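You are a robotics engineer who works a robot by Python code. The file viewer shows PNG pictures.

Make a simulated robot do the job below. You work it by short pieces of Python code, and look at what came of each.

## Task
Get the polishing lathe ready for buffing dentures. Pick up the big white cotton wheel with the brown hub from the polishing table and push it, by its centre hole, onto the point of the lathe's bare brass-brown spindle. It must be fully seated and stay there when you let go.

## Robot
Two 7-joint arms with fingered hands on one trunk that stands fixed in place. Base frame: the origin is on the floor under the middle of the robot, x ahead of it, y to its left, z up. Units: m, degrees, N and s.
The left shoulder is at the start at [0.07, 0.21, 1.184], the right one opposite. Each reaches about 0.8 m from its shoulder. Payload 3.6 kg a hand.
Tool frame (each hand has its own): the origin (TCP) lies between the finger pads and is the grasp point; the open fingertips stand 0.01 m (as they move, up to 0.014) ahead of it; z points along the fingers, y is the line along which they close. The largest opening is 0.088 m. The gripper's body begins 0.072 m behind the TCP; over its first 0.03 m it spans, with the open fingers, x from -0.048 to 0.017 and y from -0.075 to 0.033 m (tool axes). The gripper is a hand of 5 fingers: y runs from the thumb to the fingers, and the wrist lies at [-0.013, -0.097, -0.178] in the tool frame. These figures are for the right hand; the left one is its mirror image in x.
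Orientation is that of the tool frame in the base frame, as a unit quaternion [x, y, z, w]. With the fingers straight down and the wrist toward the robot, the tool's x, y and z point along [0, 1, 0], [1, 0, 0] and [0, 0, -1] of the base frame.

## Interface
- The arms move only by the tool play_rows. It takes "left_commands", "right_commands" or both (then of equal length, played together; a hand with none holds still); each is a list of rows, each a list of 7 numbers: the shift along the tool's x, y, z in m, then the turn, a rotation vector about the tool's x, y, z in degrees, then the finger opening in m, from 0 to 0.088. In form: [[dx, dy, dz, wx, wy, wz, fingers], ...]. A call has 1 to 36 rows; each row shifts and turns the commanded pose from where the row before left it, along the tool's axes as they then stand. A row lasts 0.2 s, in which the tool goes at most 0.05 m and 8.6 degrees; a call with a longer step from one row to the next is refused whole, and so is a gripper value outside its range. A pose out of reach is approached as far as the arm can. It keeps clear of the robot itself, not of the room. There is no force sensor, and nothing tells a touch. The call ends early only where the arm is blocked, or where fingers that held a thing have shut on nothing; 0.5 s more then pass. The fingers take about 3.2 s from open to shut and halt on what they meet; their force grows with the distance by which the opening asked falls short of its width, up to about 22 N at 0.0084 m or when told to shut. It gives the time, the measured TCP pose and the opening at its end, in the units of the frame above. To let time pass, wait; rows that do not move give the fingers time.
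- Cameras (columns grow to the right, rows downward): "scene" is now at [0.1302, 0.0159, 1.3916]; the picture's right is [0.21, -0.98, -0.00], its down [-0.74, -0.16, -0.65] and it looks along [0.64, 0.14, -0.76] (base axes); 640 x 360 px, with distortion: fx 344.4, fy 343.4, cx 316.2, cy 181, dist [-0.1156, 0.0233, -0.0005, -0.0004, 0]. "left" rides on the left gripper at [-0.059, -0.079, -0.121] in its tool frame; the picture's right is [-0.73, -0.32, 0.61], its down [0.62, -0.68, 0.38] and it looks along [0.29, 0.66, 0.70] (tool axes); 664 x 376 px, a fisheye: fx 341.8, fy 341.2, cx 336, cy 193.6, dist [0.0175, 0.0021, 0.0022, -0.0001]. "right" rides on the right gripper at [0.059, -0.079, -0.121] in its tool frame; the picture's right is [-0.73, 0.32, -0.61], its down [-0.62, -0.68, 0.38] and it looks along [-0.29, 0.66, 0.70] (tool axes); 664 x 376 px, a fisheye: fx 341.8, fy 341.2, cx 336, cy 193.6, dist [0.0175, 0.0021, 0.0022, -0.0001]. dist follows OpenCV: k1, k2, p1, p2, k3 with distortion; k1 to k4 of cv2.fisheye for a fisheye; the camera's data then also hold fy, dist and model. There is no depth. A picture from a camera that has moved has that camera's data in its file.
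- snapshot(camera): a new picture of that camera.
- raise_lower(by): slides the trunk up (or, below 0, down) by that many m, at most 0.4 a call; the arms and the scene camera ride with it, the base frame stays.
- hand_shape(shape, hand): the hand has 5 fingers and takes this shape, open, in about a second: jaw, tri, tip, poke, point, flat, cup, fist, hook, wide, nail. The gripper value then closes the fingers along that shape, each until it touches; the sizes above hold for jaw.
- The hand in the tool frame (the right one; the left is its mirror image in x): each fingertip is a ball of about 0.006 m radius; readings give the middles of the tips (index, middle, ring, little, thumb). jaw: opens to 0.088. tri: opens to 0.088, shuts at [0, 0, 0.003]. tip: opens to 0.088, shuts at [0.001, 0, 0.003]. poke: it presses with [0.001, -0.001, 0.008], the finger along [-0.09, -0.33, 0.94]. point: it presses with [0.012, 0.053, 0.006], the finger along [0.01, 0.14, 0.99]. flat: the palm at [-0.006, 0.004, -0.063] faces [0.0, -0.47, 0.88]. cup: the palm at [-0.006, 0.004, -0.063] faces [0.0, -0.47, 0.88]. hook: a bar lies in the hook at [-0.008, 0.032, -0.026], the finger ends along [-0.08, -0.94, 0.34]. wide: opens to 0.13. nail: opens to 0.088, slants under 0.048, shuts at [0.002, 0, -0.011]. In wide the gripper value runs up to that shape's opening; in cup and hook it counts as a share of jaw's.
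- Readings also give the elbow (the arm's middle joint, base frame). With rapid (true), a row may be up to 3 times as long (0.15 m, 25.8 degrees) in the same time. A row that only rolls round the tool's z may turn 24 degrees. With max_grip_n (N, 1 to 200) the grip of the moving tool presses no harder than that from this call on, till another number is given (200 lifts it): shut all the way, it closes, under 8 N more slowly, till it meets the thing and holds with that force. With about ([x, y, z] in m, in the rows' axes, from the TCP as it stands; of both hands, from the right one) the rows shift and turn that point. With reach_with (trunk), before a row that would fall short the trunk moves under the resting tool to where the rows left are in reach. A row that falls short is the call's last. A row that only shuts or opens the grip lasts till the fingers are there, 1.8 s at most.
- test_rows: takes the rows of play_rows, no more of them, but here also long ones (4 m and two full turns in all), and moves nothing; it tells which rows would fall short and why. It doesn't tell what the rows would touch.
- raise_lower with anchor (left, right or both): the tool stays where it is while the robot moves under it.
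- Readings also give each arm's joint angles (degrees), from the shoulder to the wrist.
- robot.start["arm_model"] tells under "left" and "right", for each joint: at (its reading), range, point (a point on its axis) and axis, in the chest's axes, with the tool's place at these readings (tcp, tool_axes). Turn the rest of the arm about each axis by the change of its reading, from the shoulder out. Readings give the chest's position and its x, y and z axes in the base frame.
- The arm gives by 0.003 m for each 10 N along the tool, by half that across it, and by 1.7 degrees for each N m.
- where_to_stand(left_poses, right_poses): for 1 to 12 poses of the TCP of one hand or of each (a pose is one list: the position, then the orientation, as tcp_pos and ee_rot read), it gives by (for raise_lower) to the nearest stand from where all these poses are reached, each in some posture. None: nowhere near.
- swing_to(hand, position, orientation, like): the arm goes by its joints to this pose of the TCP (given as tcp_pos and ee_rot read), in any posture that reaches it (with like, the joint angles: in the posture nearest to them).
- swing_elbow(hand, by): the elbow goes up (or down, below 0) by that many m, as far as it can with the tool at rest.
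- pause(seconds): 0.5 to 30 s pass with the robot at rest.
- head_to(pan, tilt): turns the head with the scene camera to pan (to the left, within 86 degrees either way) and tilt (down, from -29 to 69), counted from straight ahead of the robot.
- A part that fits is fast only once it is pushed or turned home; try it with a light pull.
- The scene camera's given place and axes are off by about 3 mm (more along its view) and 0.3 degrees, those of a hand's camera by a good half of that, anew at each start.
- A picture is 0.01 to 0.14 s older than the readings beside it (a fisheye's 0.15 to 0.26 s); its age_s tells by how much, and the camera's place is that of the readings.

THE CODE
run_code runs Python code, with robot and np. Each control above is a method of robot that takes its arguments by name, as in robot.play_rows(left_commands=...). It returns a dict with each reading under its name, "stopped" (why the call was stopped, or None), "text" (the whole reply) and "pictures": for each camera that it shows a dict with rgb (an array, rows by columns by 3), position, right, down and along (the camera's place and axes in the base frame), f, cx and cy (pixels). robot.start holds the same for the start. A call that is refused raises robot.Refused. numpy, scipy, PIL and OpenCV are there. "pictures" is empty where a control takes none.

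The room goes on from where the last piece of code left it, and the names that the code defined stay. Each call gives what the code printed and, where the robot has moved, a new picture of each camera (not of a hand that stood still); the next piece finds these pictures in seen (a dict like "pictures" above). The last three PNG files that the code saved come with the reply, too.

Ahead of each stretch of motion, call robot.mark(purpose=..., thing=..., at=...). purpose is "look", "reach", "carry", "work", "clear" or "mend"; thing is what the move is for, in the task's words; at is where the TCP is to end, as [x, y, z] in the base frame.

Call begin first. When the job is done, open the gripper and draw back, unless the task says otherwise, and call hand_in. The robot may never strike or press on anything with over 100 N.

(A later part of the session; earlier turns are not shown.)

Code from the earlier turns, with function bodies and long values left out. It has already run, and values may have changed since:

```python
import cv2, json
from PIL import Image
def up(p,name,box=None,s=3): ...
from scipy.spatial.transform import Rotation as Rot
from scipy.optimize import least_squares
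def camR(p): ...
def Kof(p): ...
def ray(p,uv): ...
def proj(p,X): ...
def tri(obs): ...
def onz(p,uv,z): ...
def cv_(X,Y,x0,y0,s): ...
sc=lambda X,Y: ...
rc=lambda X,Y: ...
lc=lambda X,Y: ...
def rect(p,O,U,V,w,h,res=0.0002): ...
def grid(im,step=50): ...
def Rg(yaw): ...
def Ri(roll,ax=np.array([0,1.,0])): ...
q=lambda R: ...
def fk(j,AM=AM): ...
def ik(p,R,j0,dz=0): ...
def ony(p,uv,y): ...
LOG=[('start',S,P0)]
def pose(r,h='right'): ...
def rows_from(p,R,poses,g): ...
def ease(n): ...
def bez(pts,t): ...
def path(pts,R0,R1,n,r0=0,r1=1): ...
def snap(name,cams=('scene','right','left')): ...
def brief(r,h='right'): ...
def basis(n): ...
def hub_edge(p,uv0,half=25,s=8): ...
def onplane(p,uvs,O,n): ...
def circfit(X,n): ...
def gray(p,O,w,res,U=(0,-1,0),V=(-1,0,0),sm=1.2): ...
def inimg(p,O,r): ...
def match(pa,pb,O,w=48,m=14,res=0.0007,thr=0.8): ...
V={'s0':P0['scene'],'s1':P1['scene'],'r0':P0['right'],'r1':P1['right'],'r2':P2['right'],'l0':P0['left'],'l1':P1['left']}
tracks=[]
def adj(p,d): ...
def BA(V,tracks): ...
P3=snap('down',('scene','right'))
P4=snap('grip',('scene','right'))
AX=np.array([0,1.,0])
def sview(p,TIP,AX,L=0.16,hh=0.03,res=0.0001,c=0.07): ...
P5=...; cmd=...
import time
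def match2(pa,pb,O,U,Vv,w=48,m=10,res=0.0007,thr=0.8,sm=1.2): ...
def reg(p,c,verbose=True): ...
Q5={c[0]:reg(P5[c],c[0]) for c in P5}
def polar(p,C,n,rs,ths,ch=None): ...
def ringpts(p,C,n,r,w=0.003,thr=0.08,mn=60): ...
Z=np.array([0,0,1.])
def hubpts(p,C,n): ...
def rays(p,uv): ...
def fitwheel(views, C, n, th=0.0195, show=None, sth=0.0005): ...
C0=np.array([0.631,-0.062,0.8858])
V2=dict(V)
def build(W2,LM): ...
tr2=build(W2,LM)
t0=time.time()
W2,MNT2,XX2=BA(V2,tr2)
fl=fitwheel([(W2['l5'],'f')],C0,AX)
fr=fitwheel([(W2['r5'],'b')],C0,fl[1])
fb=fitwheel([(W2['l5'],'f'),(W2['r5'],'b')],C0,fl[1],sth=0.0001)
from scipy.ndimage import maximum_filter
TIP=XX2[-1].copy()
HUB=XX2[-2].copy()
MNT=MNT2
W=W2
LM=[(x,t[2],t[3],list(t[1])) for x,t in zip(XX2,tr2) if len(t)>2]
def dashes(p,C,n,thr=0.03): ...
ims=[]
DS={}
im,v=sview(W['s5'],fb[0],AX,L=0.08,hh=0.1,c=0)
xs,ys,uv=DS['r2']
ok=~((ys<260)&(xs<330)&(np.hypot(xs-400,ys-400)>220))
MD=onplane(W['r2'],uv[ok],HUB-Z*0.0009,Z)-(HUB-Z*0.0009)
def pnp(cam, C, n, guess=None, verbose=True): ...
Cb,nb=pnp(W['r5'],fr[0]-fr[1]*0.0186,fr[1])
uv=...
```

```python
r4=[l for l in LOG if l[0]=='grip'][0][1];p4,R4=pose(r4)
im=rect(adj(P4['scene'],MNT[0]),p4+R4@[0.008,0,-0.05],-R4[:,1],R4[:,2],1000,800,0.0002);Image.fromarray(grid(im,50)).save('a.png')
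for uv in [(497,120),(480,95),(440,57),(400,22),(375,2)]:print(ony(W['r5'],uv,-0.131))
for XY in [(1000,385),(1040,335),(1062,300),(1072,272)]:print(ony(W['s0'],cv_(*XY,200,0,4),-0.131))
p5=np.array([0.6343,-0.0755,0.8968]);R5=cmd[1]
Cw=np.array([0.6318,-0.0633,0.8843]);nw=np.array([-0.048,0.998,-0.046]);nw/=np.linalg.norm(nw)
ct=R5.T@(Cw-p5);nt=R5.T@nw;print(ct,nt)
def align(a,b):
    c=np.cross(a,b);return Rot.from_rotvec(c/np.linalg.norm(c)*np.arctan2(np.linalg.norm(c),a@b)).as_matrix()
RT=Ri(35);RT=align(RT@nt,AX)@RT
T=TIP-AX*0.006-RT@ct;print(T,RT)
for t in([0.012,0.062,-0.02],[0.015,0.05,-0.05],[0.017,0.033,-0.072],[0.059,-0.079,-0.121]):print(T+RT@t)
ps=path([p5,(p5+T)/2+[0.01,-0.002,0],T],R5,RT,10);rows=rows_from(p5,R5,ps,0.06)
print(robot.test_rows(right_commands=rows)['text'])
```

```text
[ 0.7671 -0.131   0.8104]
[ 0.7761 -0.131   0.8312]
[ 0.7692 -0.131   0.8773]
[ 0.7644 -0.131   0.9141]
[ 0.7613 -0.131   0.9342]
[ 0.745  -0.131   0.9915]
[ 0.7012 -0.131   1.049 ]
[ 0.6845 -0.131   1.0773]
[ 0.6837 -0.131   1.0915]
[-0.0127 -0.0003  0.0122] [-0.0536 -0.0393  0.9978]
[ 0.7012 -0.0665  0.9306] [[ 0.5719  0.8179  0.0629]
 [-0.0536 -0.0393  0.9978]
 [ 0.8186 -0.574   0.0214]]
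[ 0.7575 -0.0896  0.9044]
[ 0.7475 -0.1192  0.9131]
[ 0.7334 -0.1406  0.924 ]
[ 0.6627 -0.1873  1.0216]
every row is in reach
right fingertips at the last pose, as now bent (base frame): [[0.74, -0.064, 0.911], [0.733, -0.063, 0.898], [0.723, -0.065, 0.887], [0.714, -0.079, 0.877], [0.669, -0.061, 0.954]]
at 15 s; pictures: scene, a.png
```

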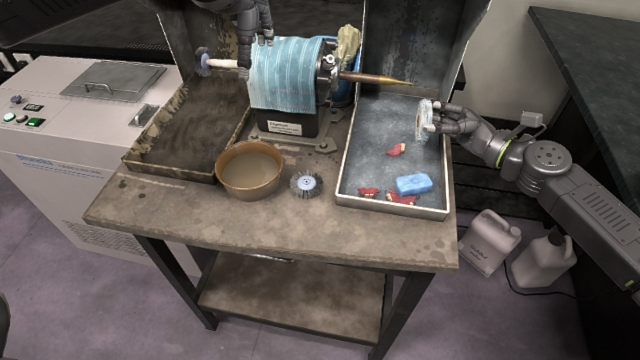

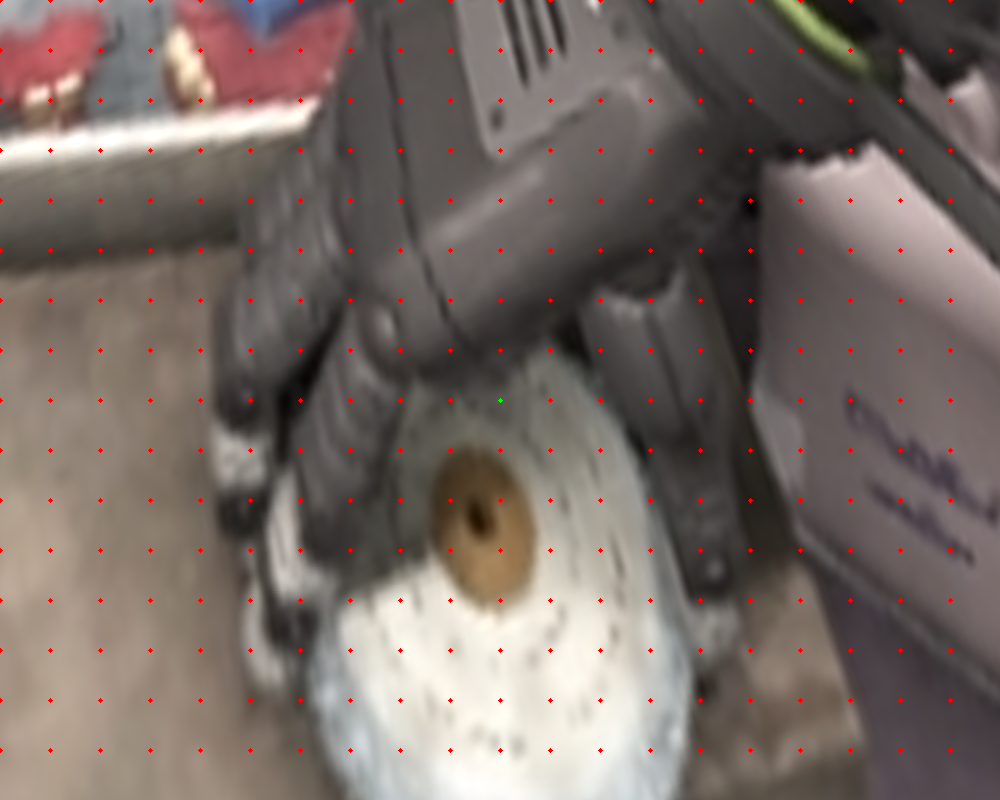

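```python
robot.mark(purpose='carry',thing='big white cotton wheel',at=T.tolist())
last=robot.play_rows(right_commands=rows);brief(last);cmd=list(ps[-1])
P6=snap('preins')
Q6={c[0]:reg(P6[c],c[0]) for c in P6}
up(P6['left'],'a.png',(480,0,590,70),12);up(P6['right'],'b.png',(150,100,480,376),4)
im,v=sview(Q6['s'],TIP,AX,L=0.08,hh=0.1,c=0);print(v);Image.fromarray(grid(im,50)).save('c.png')
```

```text
stopped None t 18.1
right_tcp_pos [0.7018, -0.0656, 0.9291]
right_ee_rot [0.63, 0.301, 0.352, -0.623]
right_finger_gap 0.0777
right_fingertips [[0.0052, 0.0433, 0.0035], [-0.0103, 0.0435, 0.0038], [-0.0227, 0.0426, 0.0007], [-0.036, 0.0417, -0.0137], [0.0006, -0.0408, 0.0027]]
right_joint angles [75.8, 33.7, -81.4, 63.6, 137.0, -28.5, 56.7]
right_elbow [0.3348, -0.3594, 1.0025]
chest [0.0051, 0.0002, 1.0637]
s 93 [-0.01 -0.06 -0.08 -0.01  0.   -0.01] 0.03
r 16 [ 0.35 -2.12  0.15  0.12  0.02 -0.27] 0.11
l 66 [ 0.01 -0.56 -0.04 -0.   -0.04  0.  ] 0.04
[-0.528   0.     -0.8493]
at 18 s; pictures: scene, right, a.png, b.png, c.png
```

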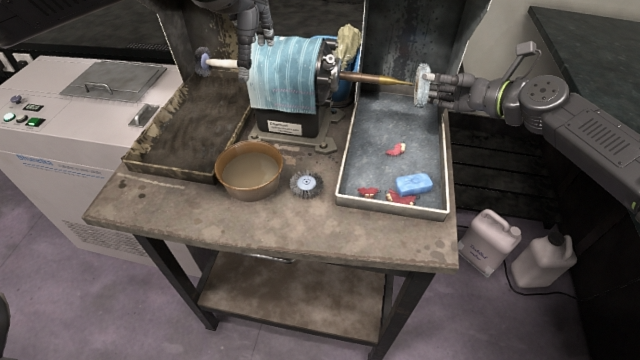

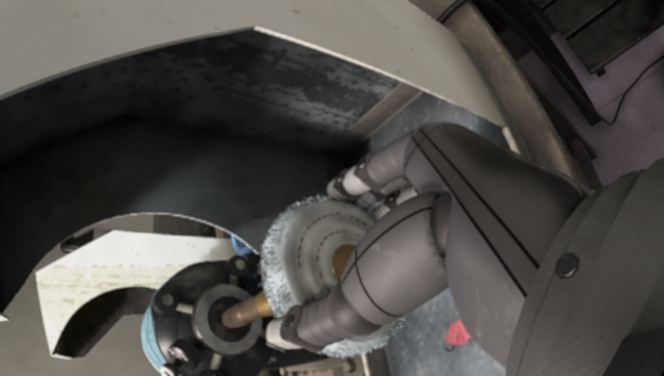

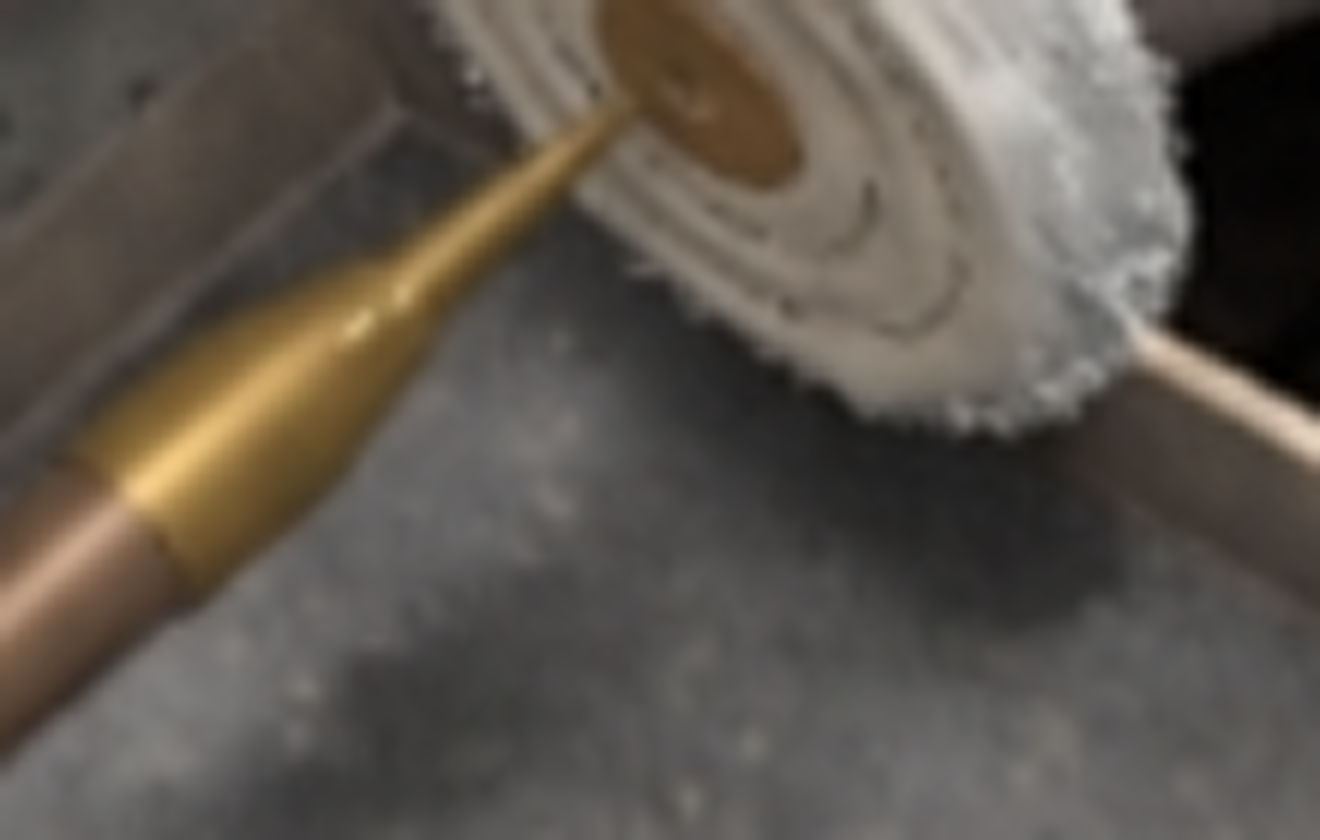

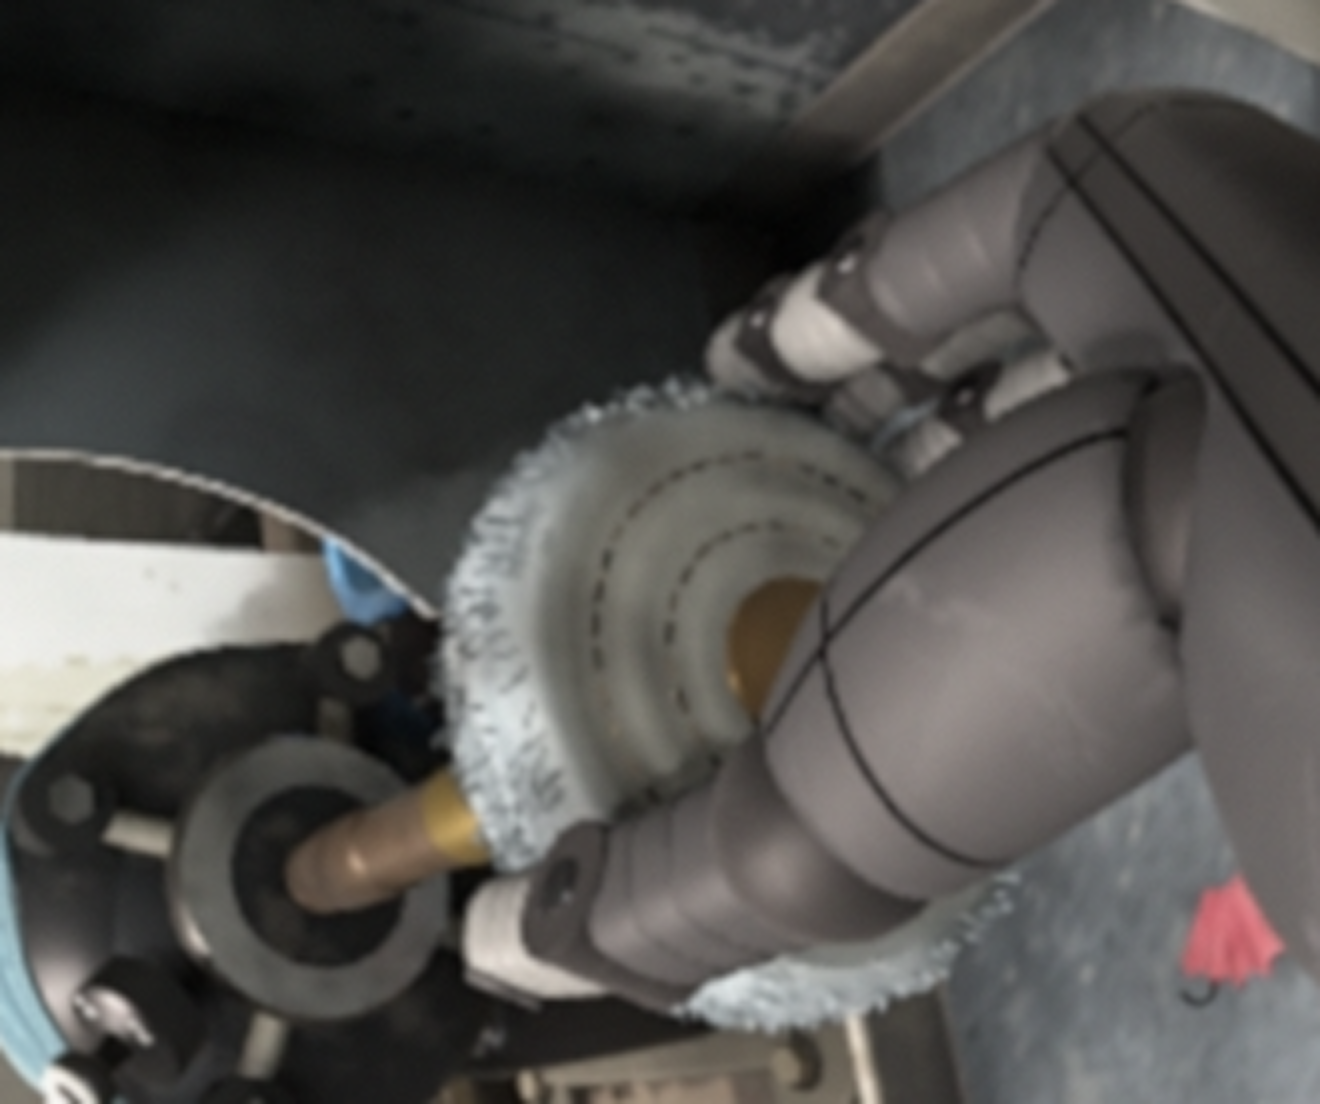

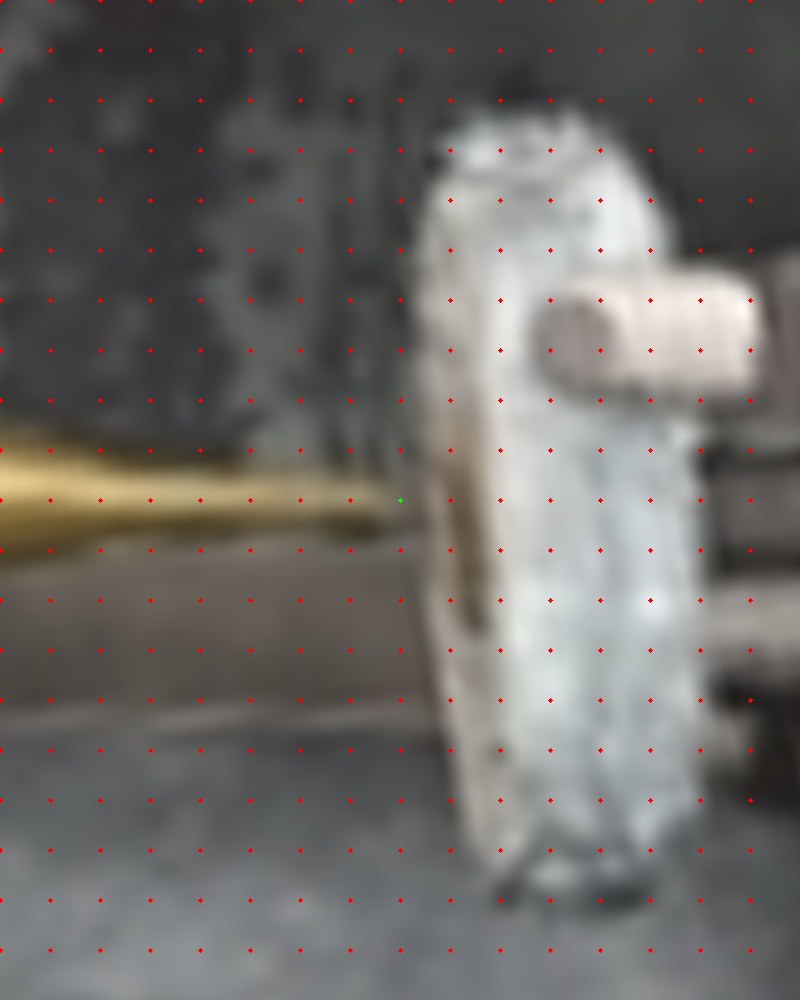

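```python
def flow(pa,pb,box):
    a,b=[cv2.cvtColor(p['rgb'],cv2.COLOR_RGB2GRAY).astype(np.float32)[box[1]:box[3],box[0]:box[2]] for p in(pa,pb)]
    try:
        c,M=cv2.findTransformECC(a,b,np.eye(2,3,dtype=np.float32),cv2.MOTION_TRANSLATION,(3,100,1e-6),None,1);return round(c,3),M[:,2]
    except Exception as e:return None
last=robot.pause(seconds=1.0);brief(last)
P7=snap('preins2');Q7={c[0]:reg(P7[c],c[0]) for c in P7}
for c,b in(('right',(296,210,345,250)),('right',(258,230,290,300)),('right',(190,280,240,350)),('left',(530,0,575,32)),('scene',(413,62,432,108))):print(c,flow(P6[c],P7[c],b))
C0=TIP+[-0.001,-0.0065,-0.0025];n0=np.array([-0.03,1,-0.06]);n0/=np.linalg.norm(n0)
for Q in(Q6,Q7):
    fl=fitwheel([(Q['l'],'f')],C0,n0);print((fl[0]-TIP)*1000,fl[1:])
    fr=fitwheel([(Q['r'],'b')],C0,n0);print((fr[0]-TIP)*1000,fr[1:])
    fb=fitwheel([(Q['l'],'f'),(Q['r'],'b')],C0,n0,sth=0.0001,show='a.png');print((fb[0]-TIP)*1000,fb[1:])
ims=[]
for cam in(Q7['s'],Q7['r'],Q7['l']):
    im,v=sview(cam,TIP,AX,hh=0.04,L=0.2,c=0.06);im=np.clip(255*(im/255.)**0.7,0,255).astype(np.uint8);im=grid(im,100);print(v)
    for o in(-1,1):
        cv2.line(im,(0,200+o*80),(1200,200+o*80),(0,255,255),1);cv2.line(im,(1280,200+o*38),(1600,200+o*15),(0,255,255),1)
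    ims.append(im)
Image.fromarray(np.vstack(ims)).save('b.png')
```

```text
stopped None t 19.1
right_tcp_pos [0.7007, -0.0645, 0.9299]
right_ee_rot [0.63, 0.301, 0.351, -0.624]
right_finger_gap 0.0777
right_fingertips [[0.0052, 0.0433, 0.0035], [-0.0103, 0.0435, 0.0038], [-0.0227, 0.0426, 0.0007], [-0.036, 0.0417, -0.0137], [0.0006, -0.0408, 0.0027]]
right_joint angles [75.7, 33.8, -81.4, 63.9, 137.0, -28.3, 56.8]
right_elbow [0.3348, -0.3594, 1.0025]
chest [0.0051, 0.0002, 1.0637]
s 94 [-0.02 -0.12 -0.03 -0.01  0.   -0.01] 0.03
r 16 [ 0.36 -2.43  1.22  0.09 -0.11 -0.02] 0.17
l 66 [ 0.   -0.63  0.   -0.01 -0.04  0.  ] 0.04
right (0.978, array([ 0.0734, -0.101 ], dtype=float32))
right (0.992, array([ 0.0357, -0.1189], dtype=float32))
right (0.988, array([ 1.684 , -0.3701], dtype=float32))
left (0.961, array([-0.3166,  0.4519], dtype=float32))
scene (0.957, array([-0.2804,  0.082 ], dtype=float32))
[ 1.4921 -7.1727 -5.6622] (array([-0.061 ,  0.9944, -0.086 ]), np.float64(0.0195), 187, 0.299)
[-0.9391 -6.9782 -3.3696] (array([-0.0373,  0.9977, -0.056 ]), np.float64(0.0195), 184, 0.102)
[-1.8963 -4.7063 -1.7088] (array([-0.0437,  0.9984, -0.036 ]), np.float64(0.0235), 362, 0.2)
[-2.4677 -4.0262 -1.1225] (array([-0.0585,  0.9983, -0.0044]), np.float64(0.0195), 174, 0.296)
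[-0.7189 -5.1951 -3.3751] (array([-0.0179,  0.9987, -0.047 ]), np.float64(0.0195), 189, 0.106)
[-2.0446 -4.1497 -1.7458] (array([-0.0421,  0.9985, -0.0347]), np.float64(0.0226), 363, 0.213)
[-0.528   0.     -0.8492]
[-0.9474  0.     -0.32  ]
[-0.7021  0.     -0.7121]
at 19 s; pictures: scene, a.png, b.png
```

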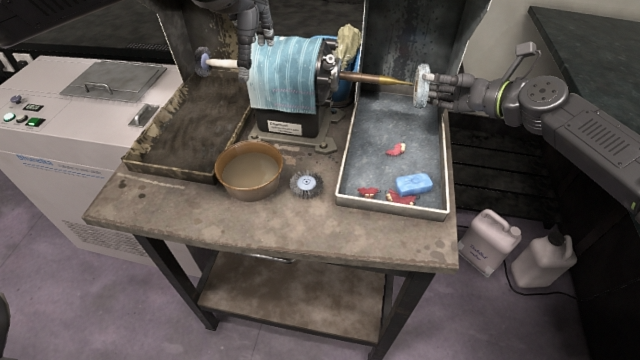

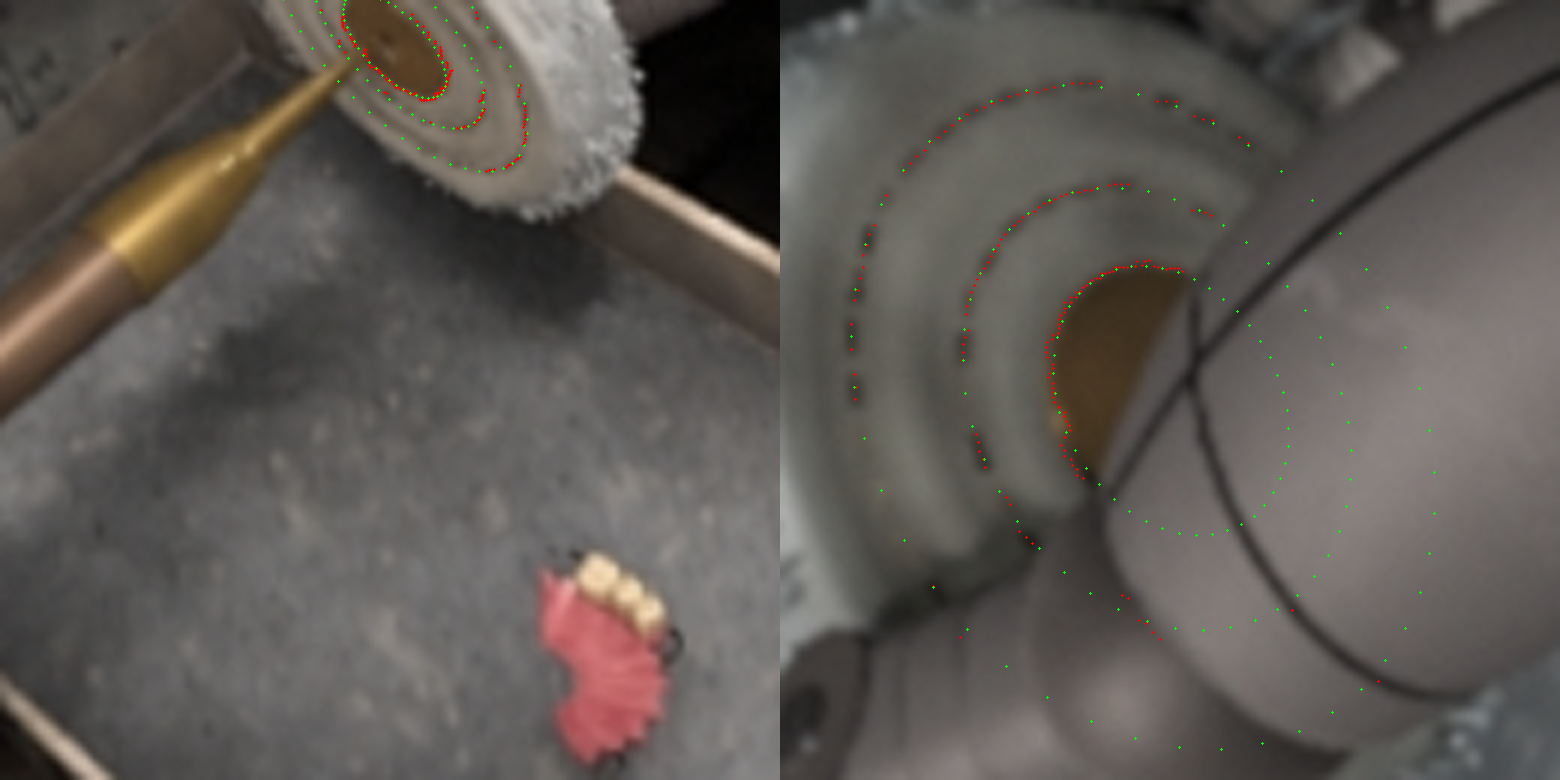

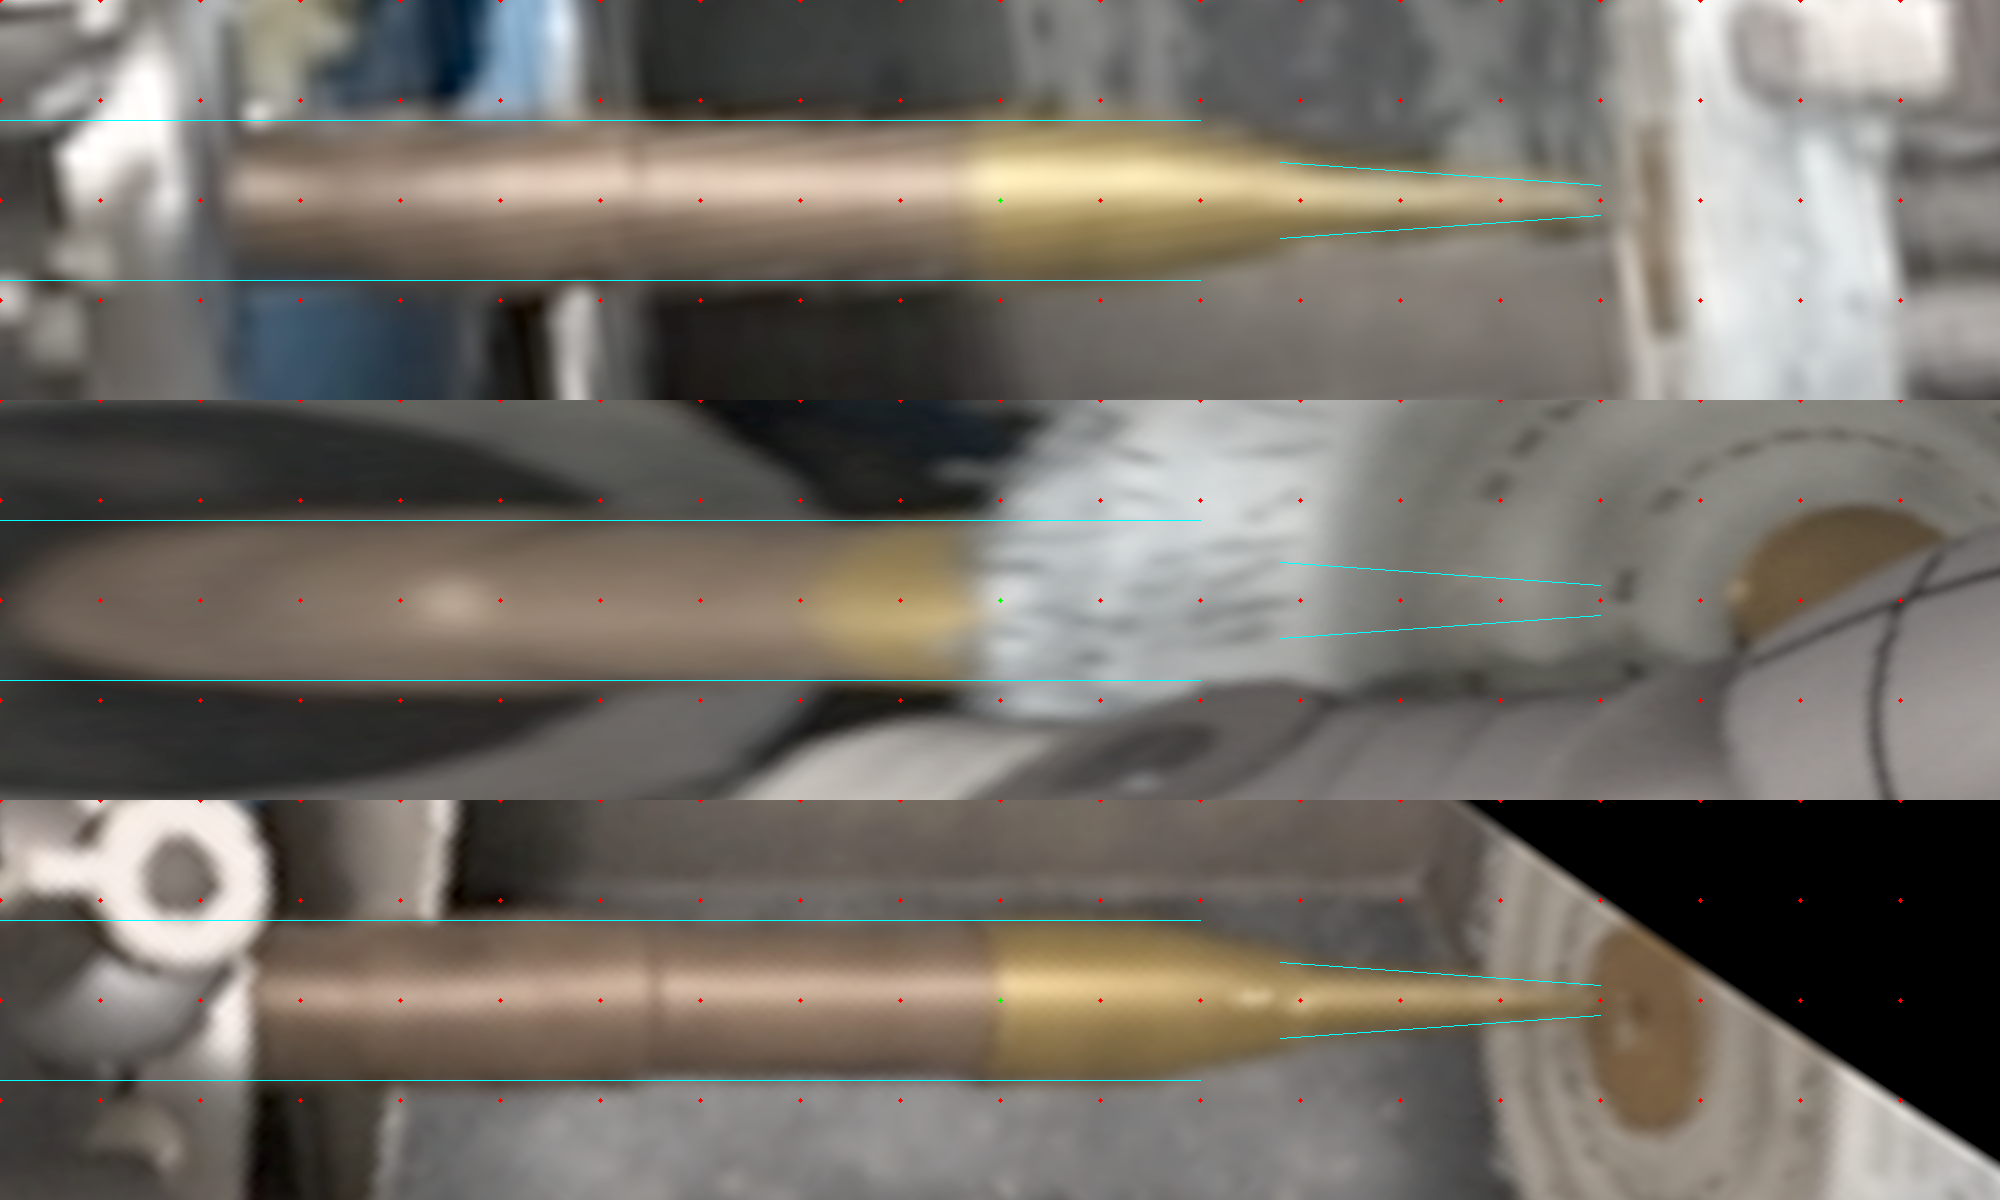

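```python
from scipy.sparse import lil_matrix
V3=dict(V2);V3.update(s7=P7['scene'],r7=P7['right'],l7=P7['left'])
W3=dict(W);W3.update(s7=Q7['s'],r7=Q7['r'],l7=Q7['l'])
tr3=build(W3,LM)
def addtrack(O,U,Vv,ref,others,w,res,sm,thr=0.75,m=8):
    t={ref:proj(W3[ref],O)[0]}
    for k in others:
        if inimg(W3[k],O,0.008):
            uv=match2(W3[ref],W3[k],O,U,Vv,w=w,res=res,sm=sm,thr=thr,m=m)
            if uv is not None:t[k]=uv
    if len(t)>=2:
        X,e=tri([(W3[k],u) for k,u in t.items()]);print(np.round(X,4),list(t),e[0],np.abs(e).max())
        if np.abs(e).max()<1.5:tr3.append([X,t,U,Vv])
for uv in[(457,332),(480,355),(440,355),(410,355),(435,318),(470,115),(410,122)]:
    addtrack(onz(W3['r7'],uv,0.785 if uv==(457,332) else 0.782),(0,-1,0),(-1,0,0),'r7',('r0','r1','l0','l1','s0','s1'),32,0.0007,1.3)
for uv in[(240,264),(167,301),(212,357),(185,308)]:
    addtrack(ony(W3['r7'],uv,0.098),(1,0,0),(0,0,-1),'r7',('r0','r5'),30,0.0007,1.0)
tr3+=[[HUB.copy(),tr2[-2][1]],[TIP.copy(),tr2[-1][1]]]
import warnings;warnings.filterwarnings('ignore')
W3,MNT3,XX3=BA(V3,tr3);print(XX3[-2:]);TIP3=XX3[-1]
im=cv2.resize(P7['right']['rgb'],None,fx=2,fy=2,interpolation=cv2.INTER_CUBIC)
for t,x in zip(tr3,XX3):
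    if 'r7' in t[1]:
        a=(t[1]['r7']+.5)*2;b=a+(proj(W3['r7'],x)[0]-t[1]['r7'])*40
        cv2.circle(im,tuple(a.astype(int).tolist()),3,(0,255,0),1);cv2.line(im,tuple(a.astype(int).tolist()),tuple(b.astype(int).tolist()),(255,0,0),1)
Image.fromarray(im).save('a.png')
C0=TIP3+[-0.001,-0.0055,-0.003]
for vs in([(W3['l7'],'f')],[(W3['r7'],'b')],[(W3['l7'],'f'),(W3['r7'],'b')]):
    f=fitwheel(vs,C0,n0,sth=0.00002);print((f[0]-TIP3)*1000,f[1:])
Cb,nb=pnp(W3['r7'],f[0]-f[1]*0.0186,f[1]);print((Cb+nb*0.0187-TIP3)*1000)
def three(cams,TIP,name='b.png'):
    ims=[]
    for cam in cams:
        im,v=sview(cam,TIP,AX,hh=0.04,L=0.2,c=0.06);im=np.clip(255*(im/255.)**0.7,0,255).astype(np.uint8);im=grid(im,100)
        for o in(-1,1):
            cv2.line(im,(0,200+o*80),(1200,200+o*80),(0,255,255),1);cv2.line(im,(1280,200+o*38),(1600,200+o*15),(0,255,255),1)
        ims.append(im)
    Image.fromarray(np.vstack(ims)).save(name)
three([W3[k] for k in('s7','r7','l7')],TIP3)
```

```text
[ 0.6306 -0.0035  0.7834] ['r7', 'r0', 'r1', 'l0', 'l1', 's0', 's1'] [-0.3 -0.5] 0.5
[0.6349 0.0299 0.7833] ['r7', 'r0', 'r1', 'l0', 'l1', 's0', 's1'] [-0.1 -0.1] 0.1
[ 0.6626 -0.0078  0.7834] ['r7', 'r0', 'r1', 'l0', 'l1', 's0', 's1'] [-0.1 -0.4] 0.4
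[0.6631 0.1    0.9386] ['r7', 'r5'] [-0.3  0.2] 0.4
[0.7054 0.0982 0.9577] ['r7', 'r5'] [-0.3  0.2] 0.3
[[ 2.1979  1.0177  1.3344  0.0879  0.0257  0.1124]
 [ 1.6551  1.3932 -2.1721 -0.2438  0.1274 -0.0634]
 [ 2.1783 -0.5644 -0.9414 -0.1964  0.0711  0.0561]]
{'s0': (113, 0.04), 's1': (113, 0.03), 'r0': (93, 0.06), 'r1': (73, 0.05), 'r2': (10, 0.03), 'l0': (90, 0.05), 'l1': (74, 0.03), 's5': (98, 0.03), 'r5': (25, 0.06), 'l5': (68, 0.04), 'r3': (10, 0.08), 's7': (94, 0.03), 'r7': (25, 0.06), 'l7': (65, 0.04)}
[[-0.08  0.18  0.02 -0.   -0.01  0.01]
 [ 0.02 -0.02 -0.    0.    0.    0.  ]
 [ 0.27 -0.27 -0.36  0.06  0.02  0.05]
 [-0.06  0.25 -0.3  -0.1  -0.01  0.01]
 [-0.03  0.44 -0.23 -0.04  0.01  0.01]
 [ 0.42  0.68  0.01 -0.05 -0.01  0.02]
 [ 0.09  0.13  0.04 -0.02  0.05  0.03]
 [ 0.08 -0.09 -0.    0.    0.   -0.  ]
 [-0.32  1.21  0.2  -0.08  0.03 -0.14]
 [-0.12 -0.45 -0.1   0.01 -0.01 -0.02]
 [ 0.25 -0.31 -0.34  0.03  0.04  0.02]
 [ 0.04 -0.05  0.01  0.    0.   -0.  ]
 [ 0.14 -1.11  0.82  0.06 -0.04  0.03]
 [-0.06 -0.45 -0.05 -0.   -0.01 -0.01]]
table z nan
[[ 0.4333 -0.0873  0.8014]
 [ 0.6931 -0.0481  0.9211]]
[-1.3327 -5.0009 -2.2698] (array([-0.0569,  0.9984, -0.0046]), np.float64(0.0195), 174, 0.28)
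[-0.6593 -4.4433 -3.6544] (array([-0.0204,  0.9986, -0.0492]), np.float64(0.0195), 187, 0.103)
[-1.1005 -5.0949 -2.7375] (array([-0.0327,  0.999 , -0.0312]), np.float64(0.0195), 368, 0.201)
   (np.float64(0.967), 23, np.float64(112.0), array([ 0.6927, -0.0714,  0.9185]), array([-0.0294,  0.9985, -0.0465]))
   (np.float64(1.107), 22, np.float64(86.5), array([ 0.6935, -0.0698,  0.9172]), array([-0.0343,  0.9973, -0.065 ]))
   (np.float64(1.188), 25, np.float64(188.5), array([ 0.693 , -0.0704,  0.918 ]), array([-0.0058,  0.9992, -0.0397]))
[-0.9794 -4.6207 -3.4216]
at 19 s; pictures: a.png, b.png
```

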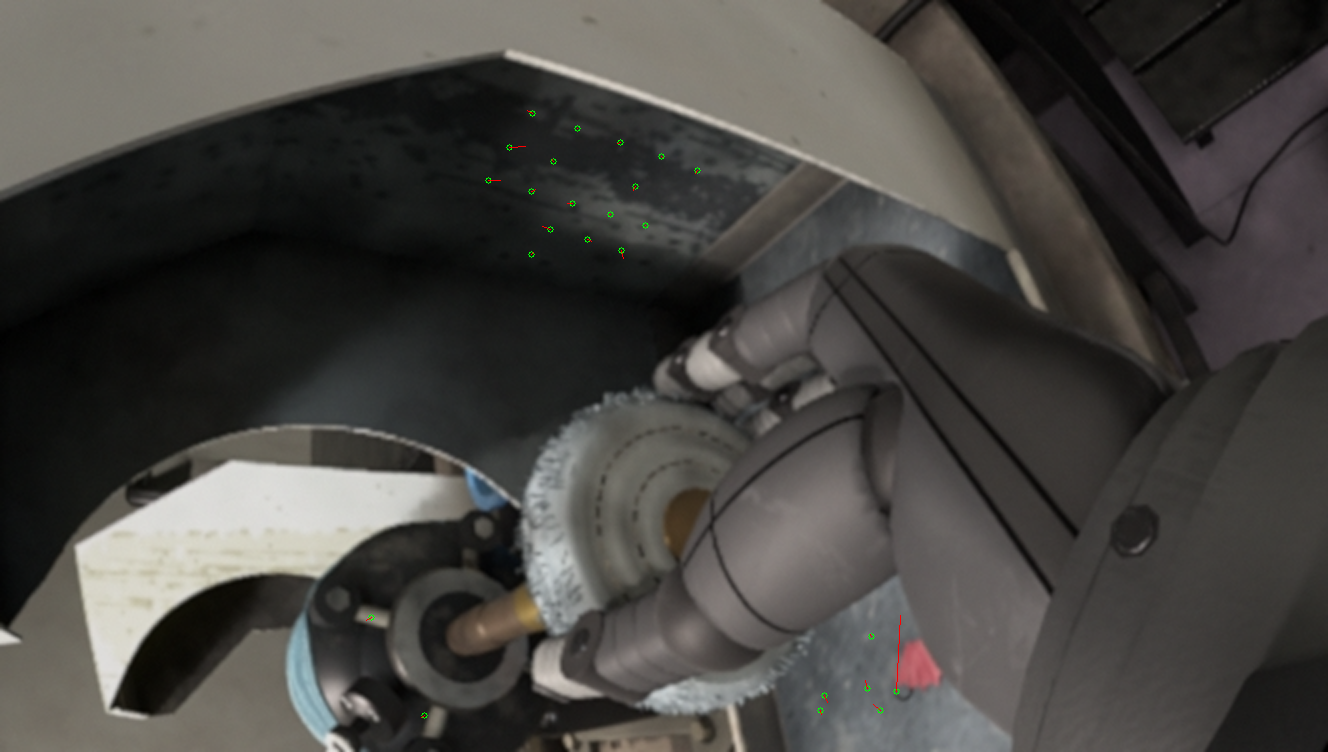

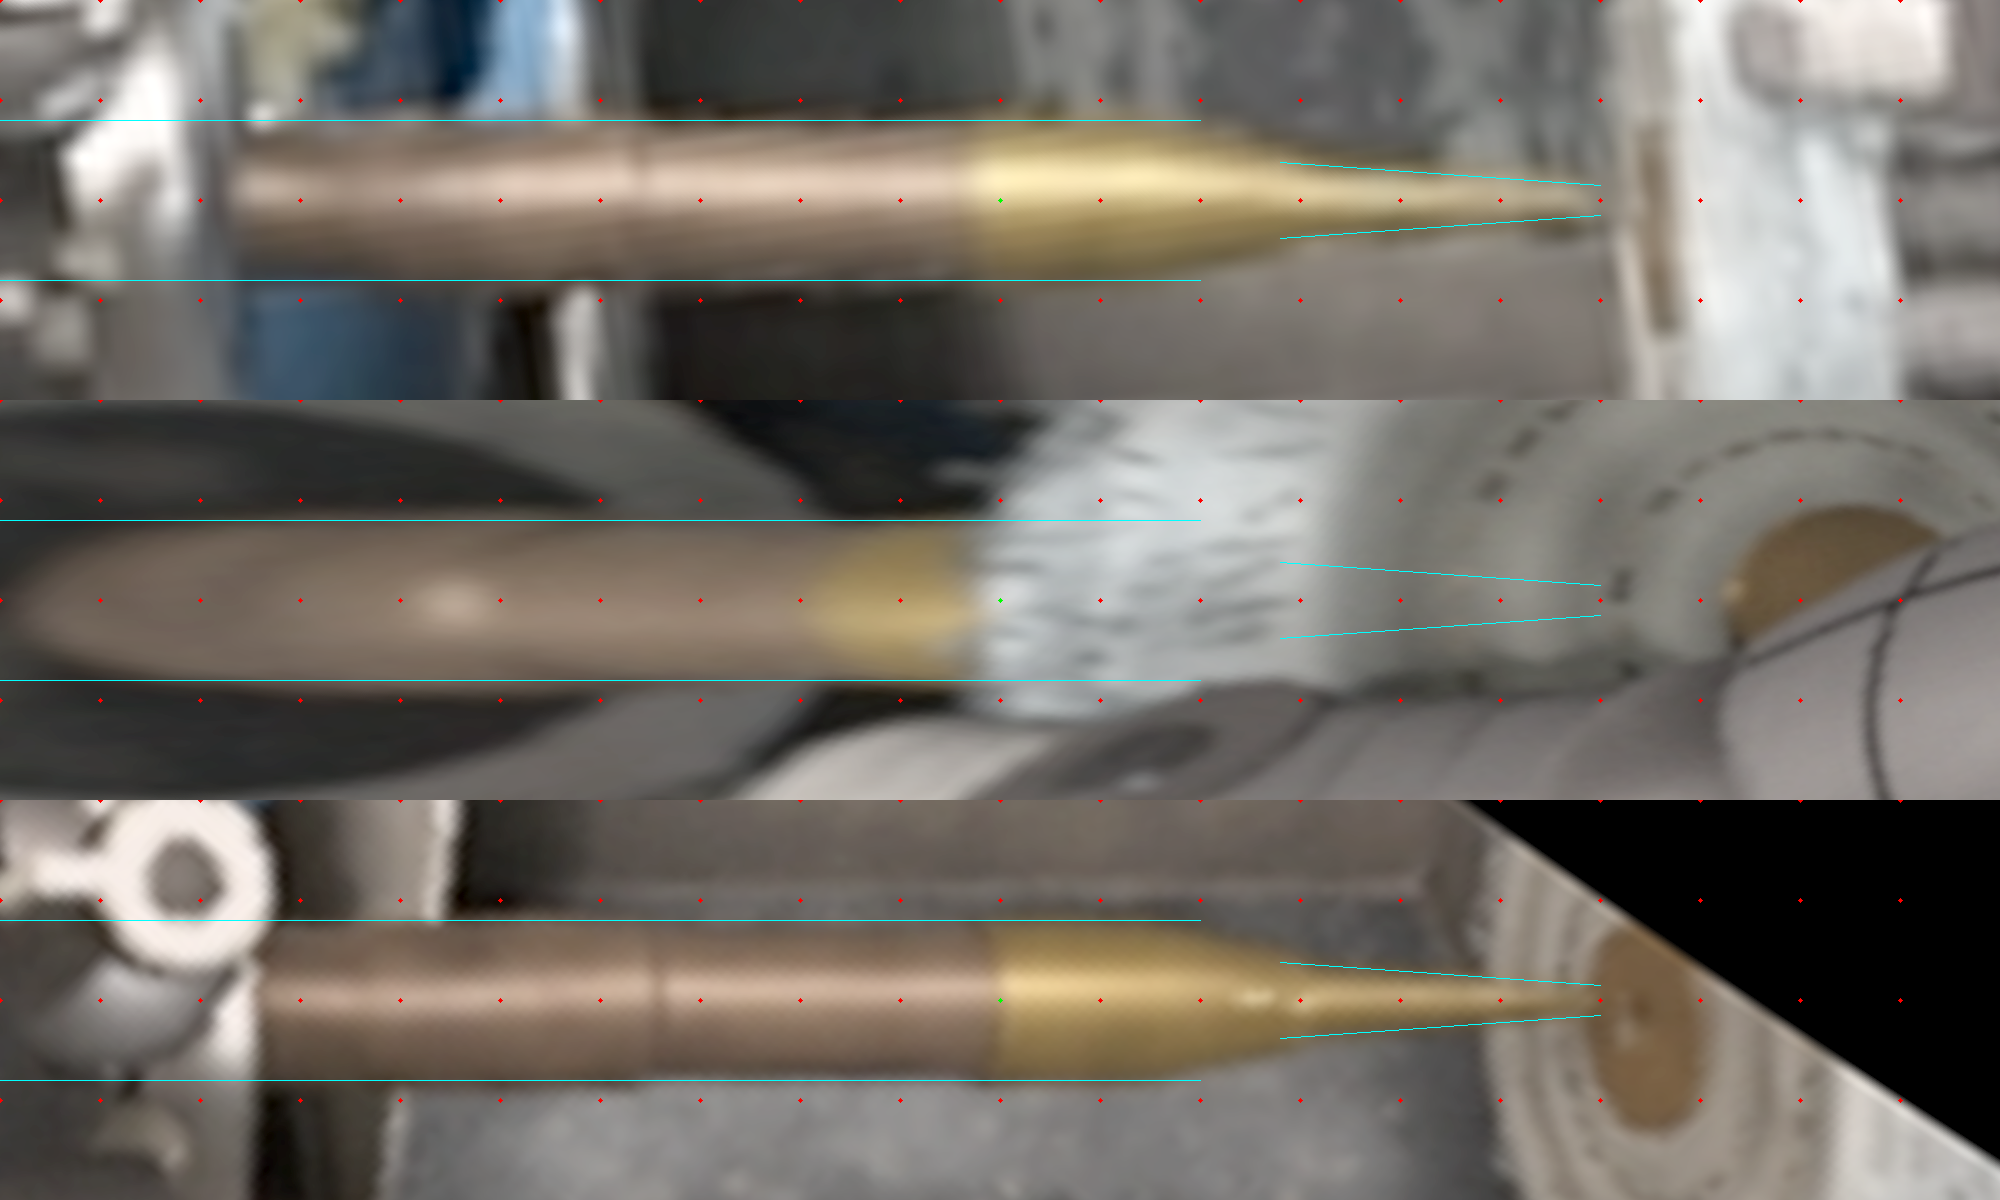

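```python
W=W3;MNT=MNT3;TIP=TIP3.copy();LM=[(x,t[2],t[3],list(t[1])) for x,t in zip(XX3,tr3) if len(t)>2]
def reg(p,c,verbose=True):
    p=adj(p,MNT['srl'.index(c)]);Xs=[];us=[];k=c+'7'
    for X,U,Vv,ks in LM:
        if k in ks and inimg(p,X,0.008):
            uv=match2(W[k],p,X,U,Vv,w=36,sm=1.3,thr=0.9)
            if uv is not None:Xs.append(X);us.append(uv)
    if len(Xs)<3: print(c,'few',len(Xs));return p
    def f(d):
        e=(proj(adj(p,d),np.array(Xs))-us).ravel()/0.12
        return np.r_[np.sign(e)*np.sqrt(4*np.log1p(e*e/4)),d/[1,1,1,.15,.15,.15]]
    d=least_squares(lambda d:np.r_[(proj(adj(p,d),np.array(Xs))-us).ravel()*3,d/[1,1,1,.15,.15,.15]],np.zeros(6),loss='soft_l1').x
    d=least_squares(f,d).x;o=adj(p,d)
    if verbose:print(c,len(Xs),d.round(2),np.median(np.abs(proj(o,np.array(Xs))-us)).round(2))
    return o
def state(name,Cg,ng=AX):
    P=snap(name);Q={c[0]:reg(P[c],c[0]) for c in P}
    print('right cam',(Q['r']['position']-TIP)*1000)
    for vs in([(Q['l'],'f')],[(Q['r'],'b')],[(Q['l'],'f'),(Q['r'],'b')]):
        try: f=fitwheel(vs,Cg,ng,sth=0.00002);print((f[0]-TIP)*1000,f[1:])
        except Exception as e:print(e)
    three([Q[k] for k in 'srl'],TIP)
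    im,v=sview(Q['s'],TIP,AX,L=0.1,hh=0.1,c=0);Image.fromarray(grid(im,50)).save('c.png')
    return Q
Cw=TIP+np.array([-1.0,-5.1,-2.9])/1000;nw=np.array([-0.035,1,-0.055]);nw/=np.linalg.norm(nw)
pc=np.array([0.7003,-0.0662,0.9303]);Rc=cmd[1];ct=Rc.T@(Cw-pc);print(ct)
RT=align(nw,AX)@Rc;T=TIP-AX*0.0018-RT@ct
ps=path([pc,T],Rc,RT,5);rows=rows_from(pc,Rc,ps,0.06)+[[0,0,0,0,0,0,0.06]]*2
robot.mark(purpose='work',thing='big white cotton wheel onto the spindle',at=T.tolist())
last=robot.play_rows(right_commands=rows);brief(last);cmd=list(ps[-1])
Q8=state('near',TIP-AX*0.0018)
print(flow(P7['right'],Q8['r'],(296,210,345,250)),flow(P7['right'],Q8['r'],(258,230,290,300)))
```

```text
[-0.0153 -0.0002  0.0122]
stopped None t 20.8
right_tcp_pos [0.7018, -0.0633, 0.9329]
right_ee_rot [-0.618, -0.283, -0.369, 0.634]
right_finger_gap 0.0777
right_fingertips [[0.0034, 0.0413, 0.0056], [-0.0095, 0.0429, 0.0045], [-0.0227, 0.0426, 0.0007], [-0.036, 0.0417, -0.0137], [-0.0003, -0.0396, 0.0031]]
right_joint angles [74.2, 34.3, -80.0, 65.8, 137.7, -25.2, 57.5]
right_elbow [0.3307, -0.3574, 0.9967]
chest [0.0051, 0.0002, 1.0637]
s 92 [ 0.05  0.02 -0.    0.01 -0.   -0.  ] 0.02
r 23 [ 0.28  0.17 -0.41  0.06 -0.09 -0.05] 0.06
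l 65 [-0.15 -0.38  0.01  0.01  0.01 -0.02] 0.02
right cam [ -38.3403 -142.4464   96.348 ]
[ 0.5838 -3.513  -2.681 ] (array([-0.0479,  0.9981,  0.0388]), np.float64(0.0195), 180, 0.293)
[-0.3452  0.4831 -2.2631] (array([0.0467, 0.9988, 0.0173]), np.float64(0.0195), 168, 0.128)
[-1.6617 -1.7089 -0.2118] (array([0.0208, 0.9989, 0.0429]), np.float64(0.0195), 353, 0.232)
(0.865, array([3.2825, 2.6032], dtype=float32)) (0.915, array([3.9907, 5.3457], dtype=float32))
at 21 s; pictures: scene, right, b.png, c.png
```

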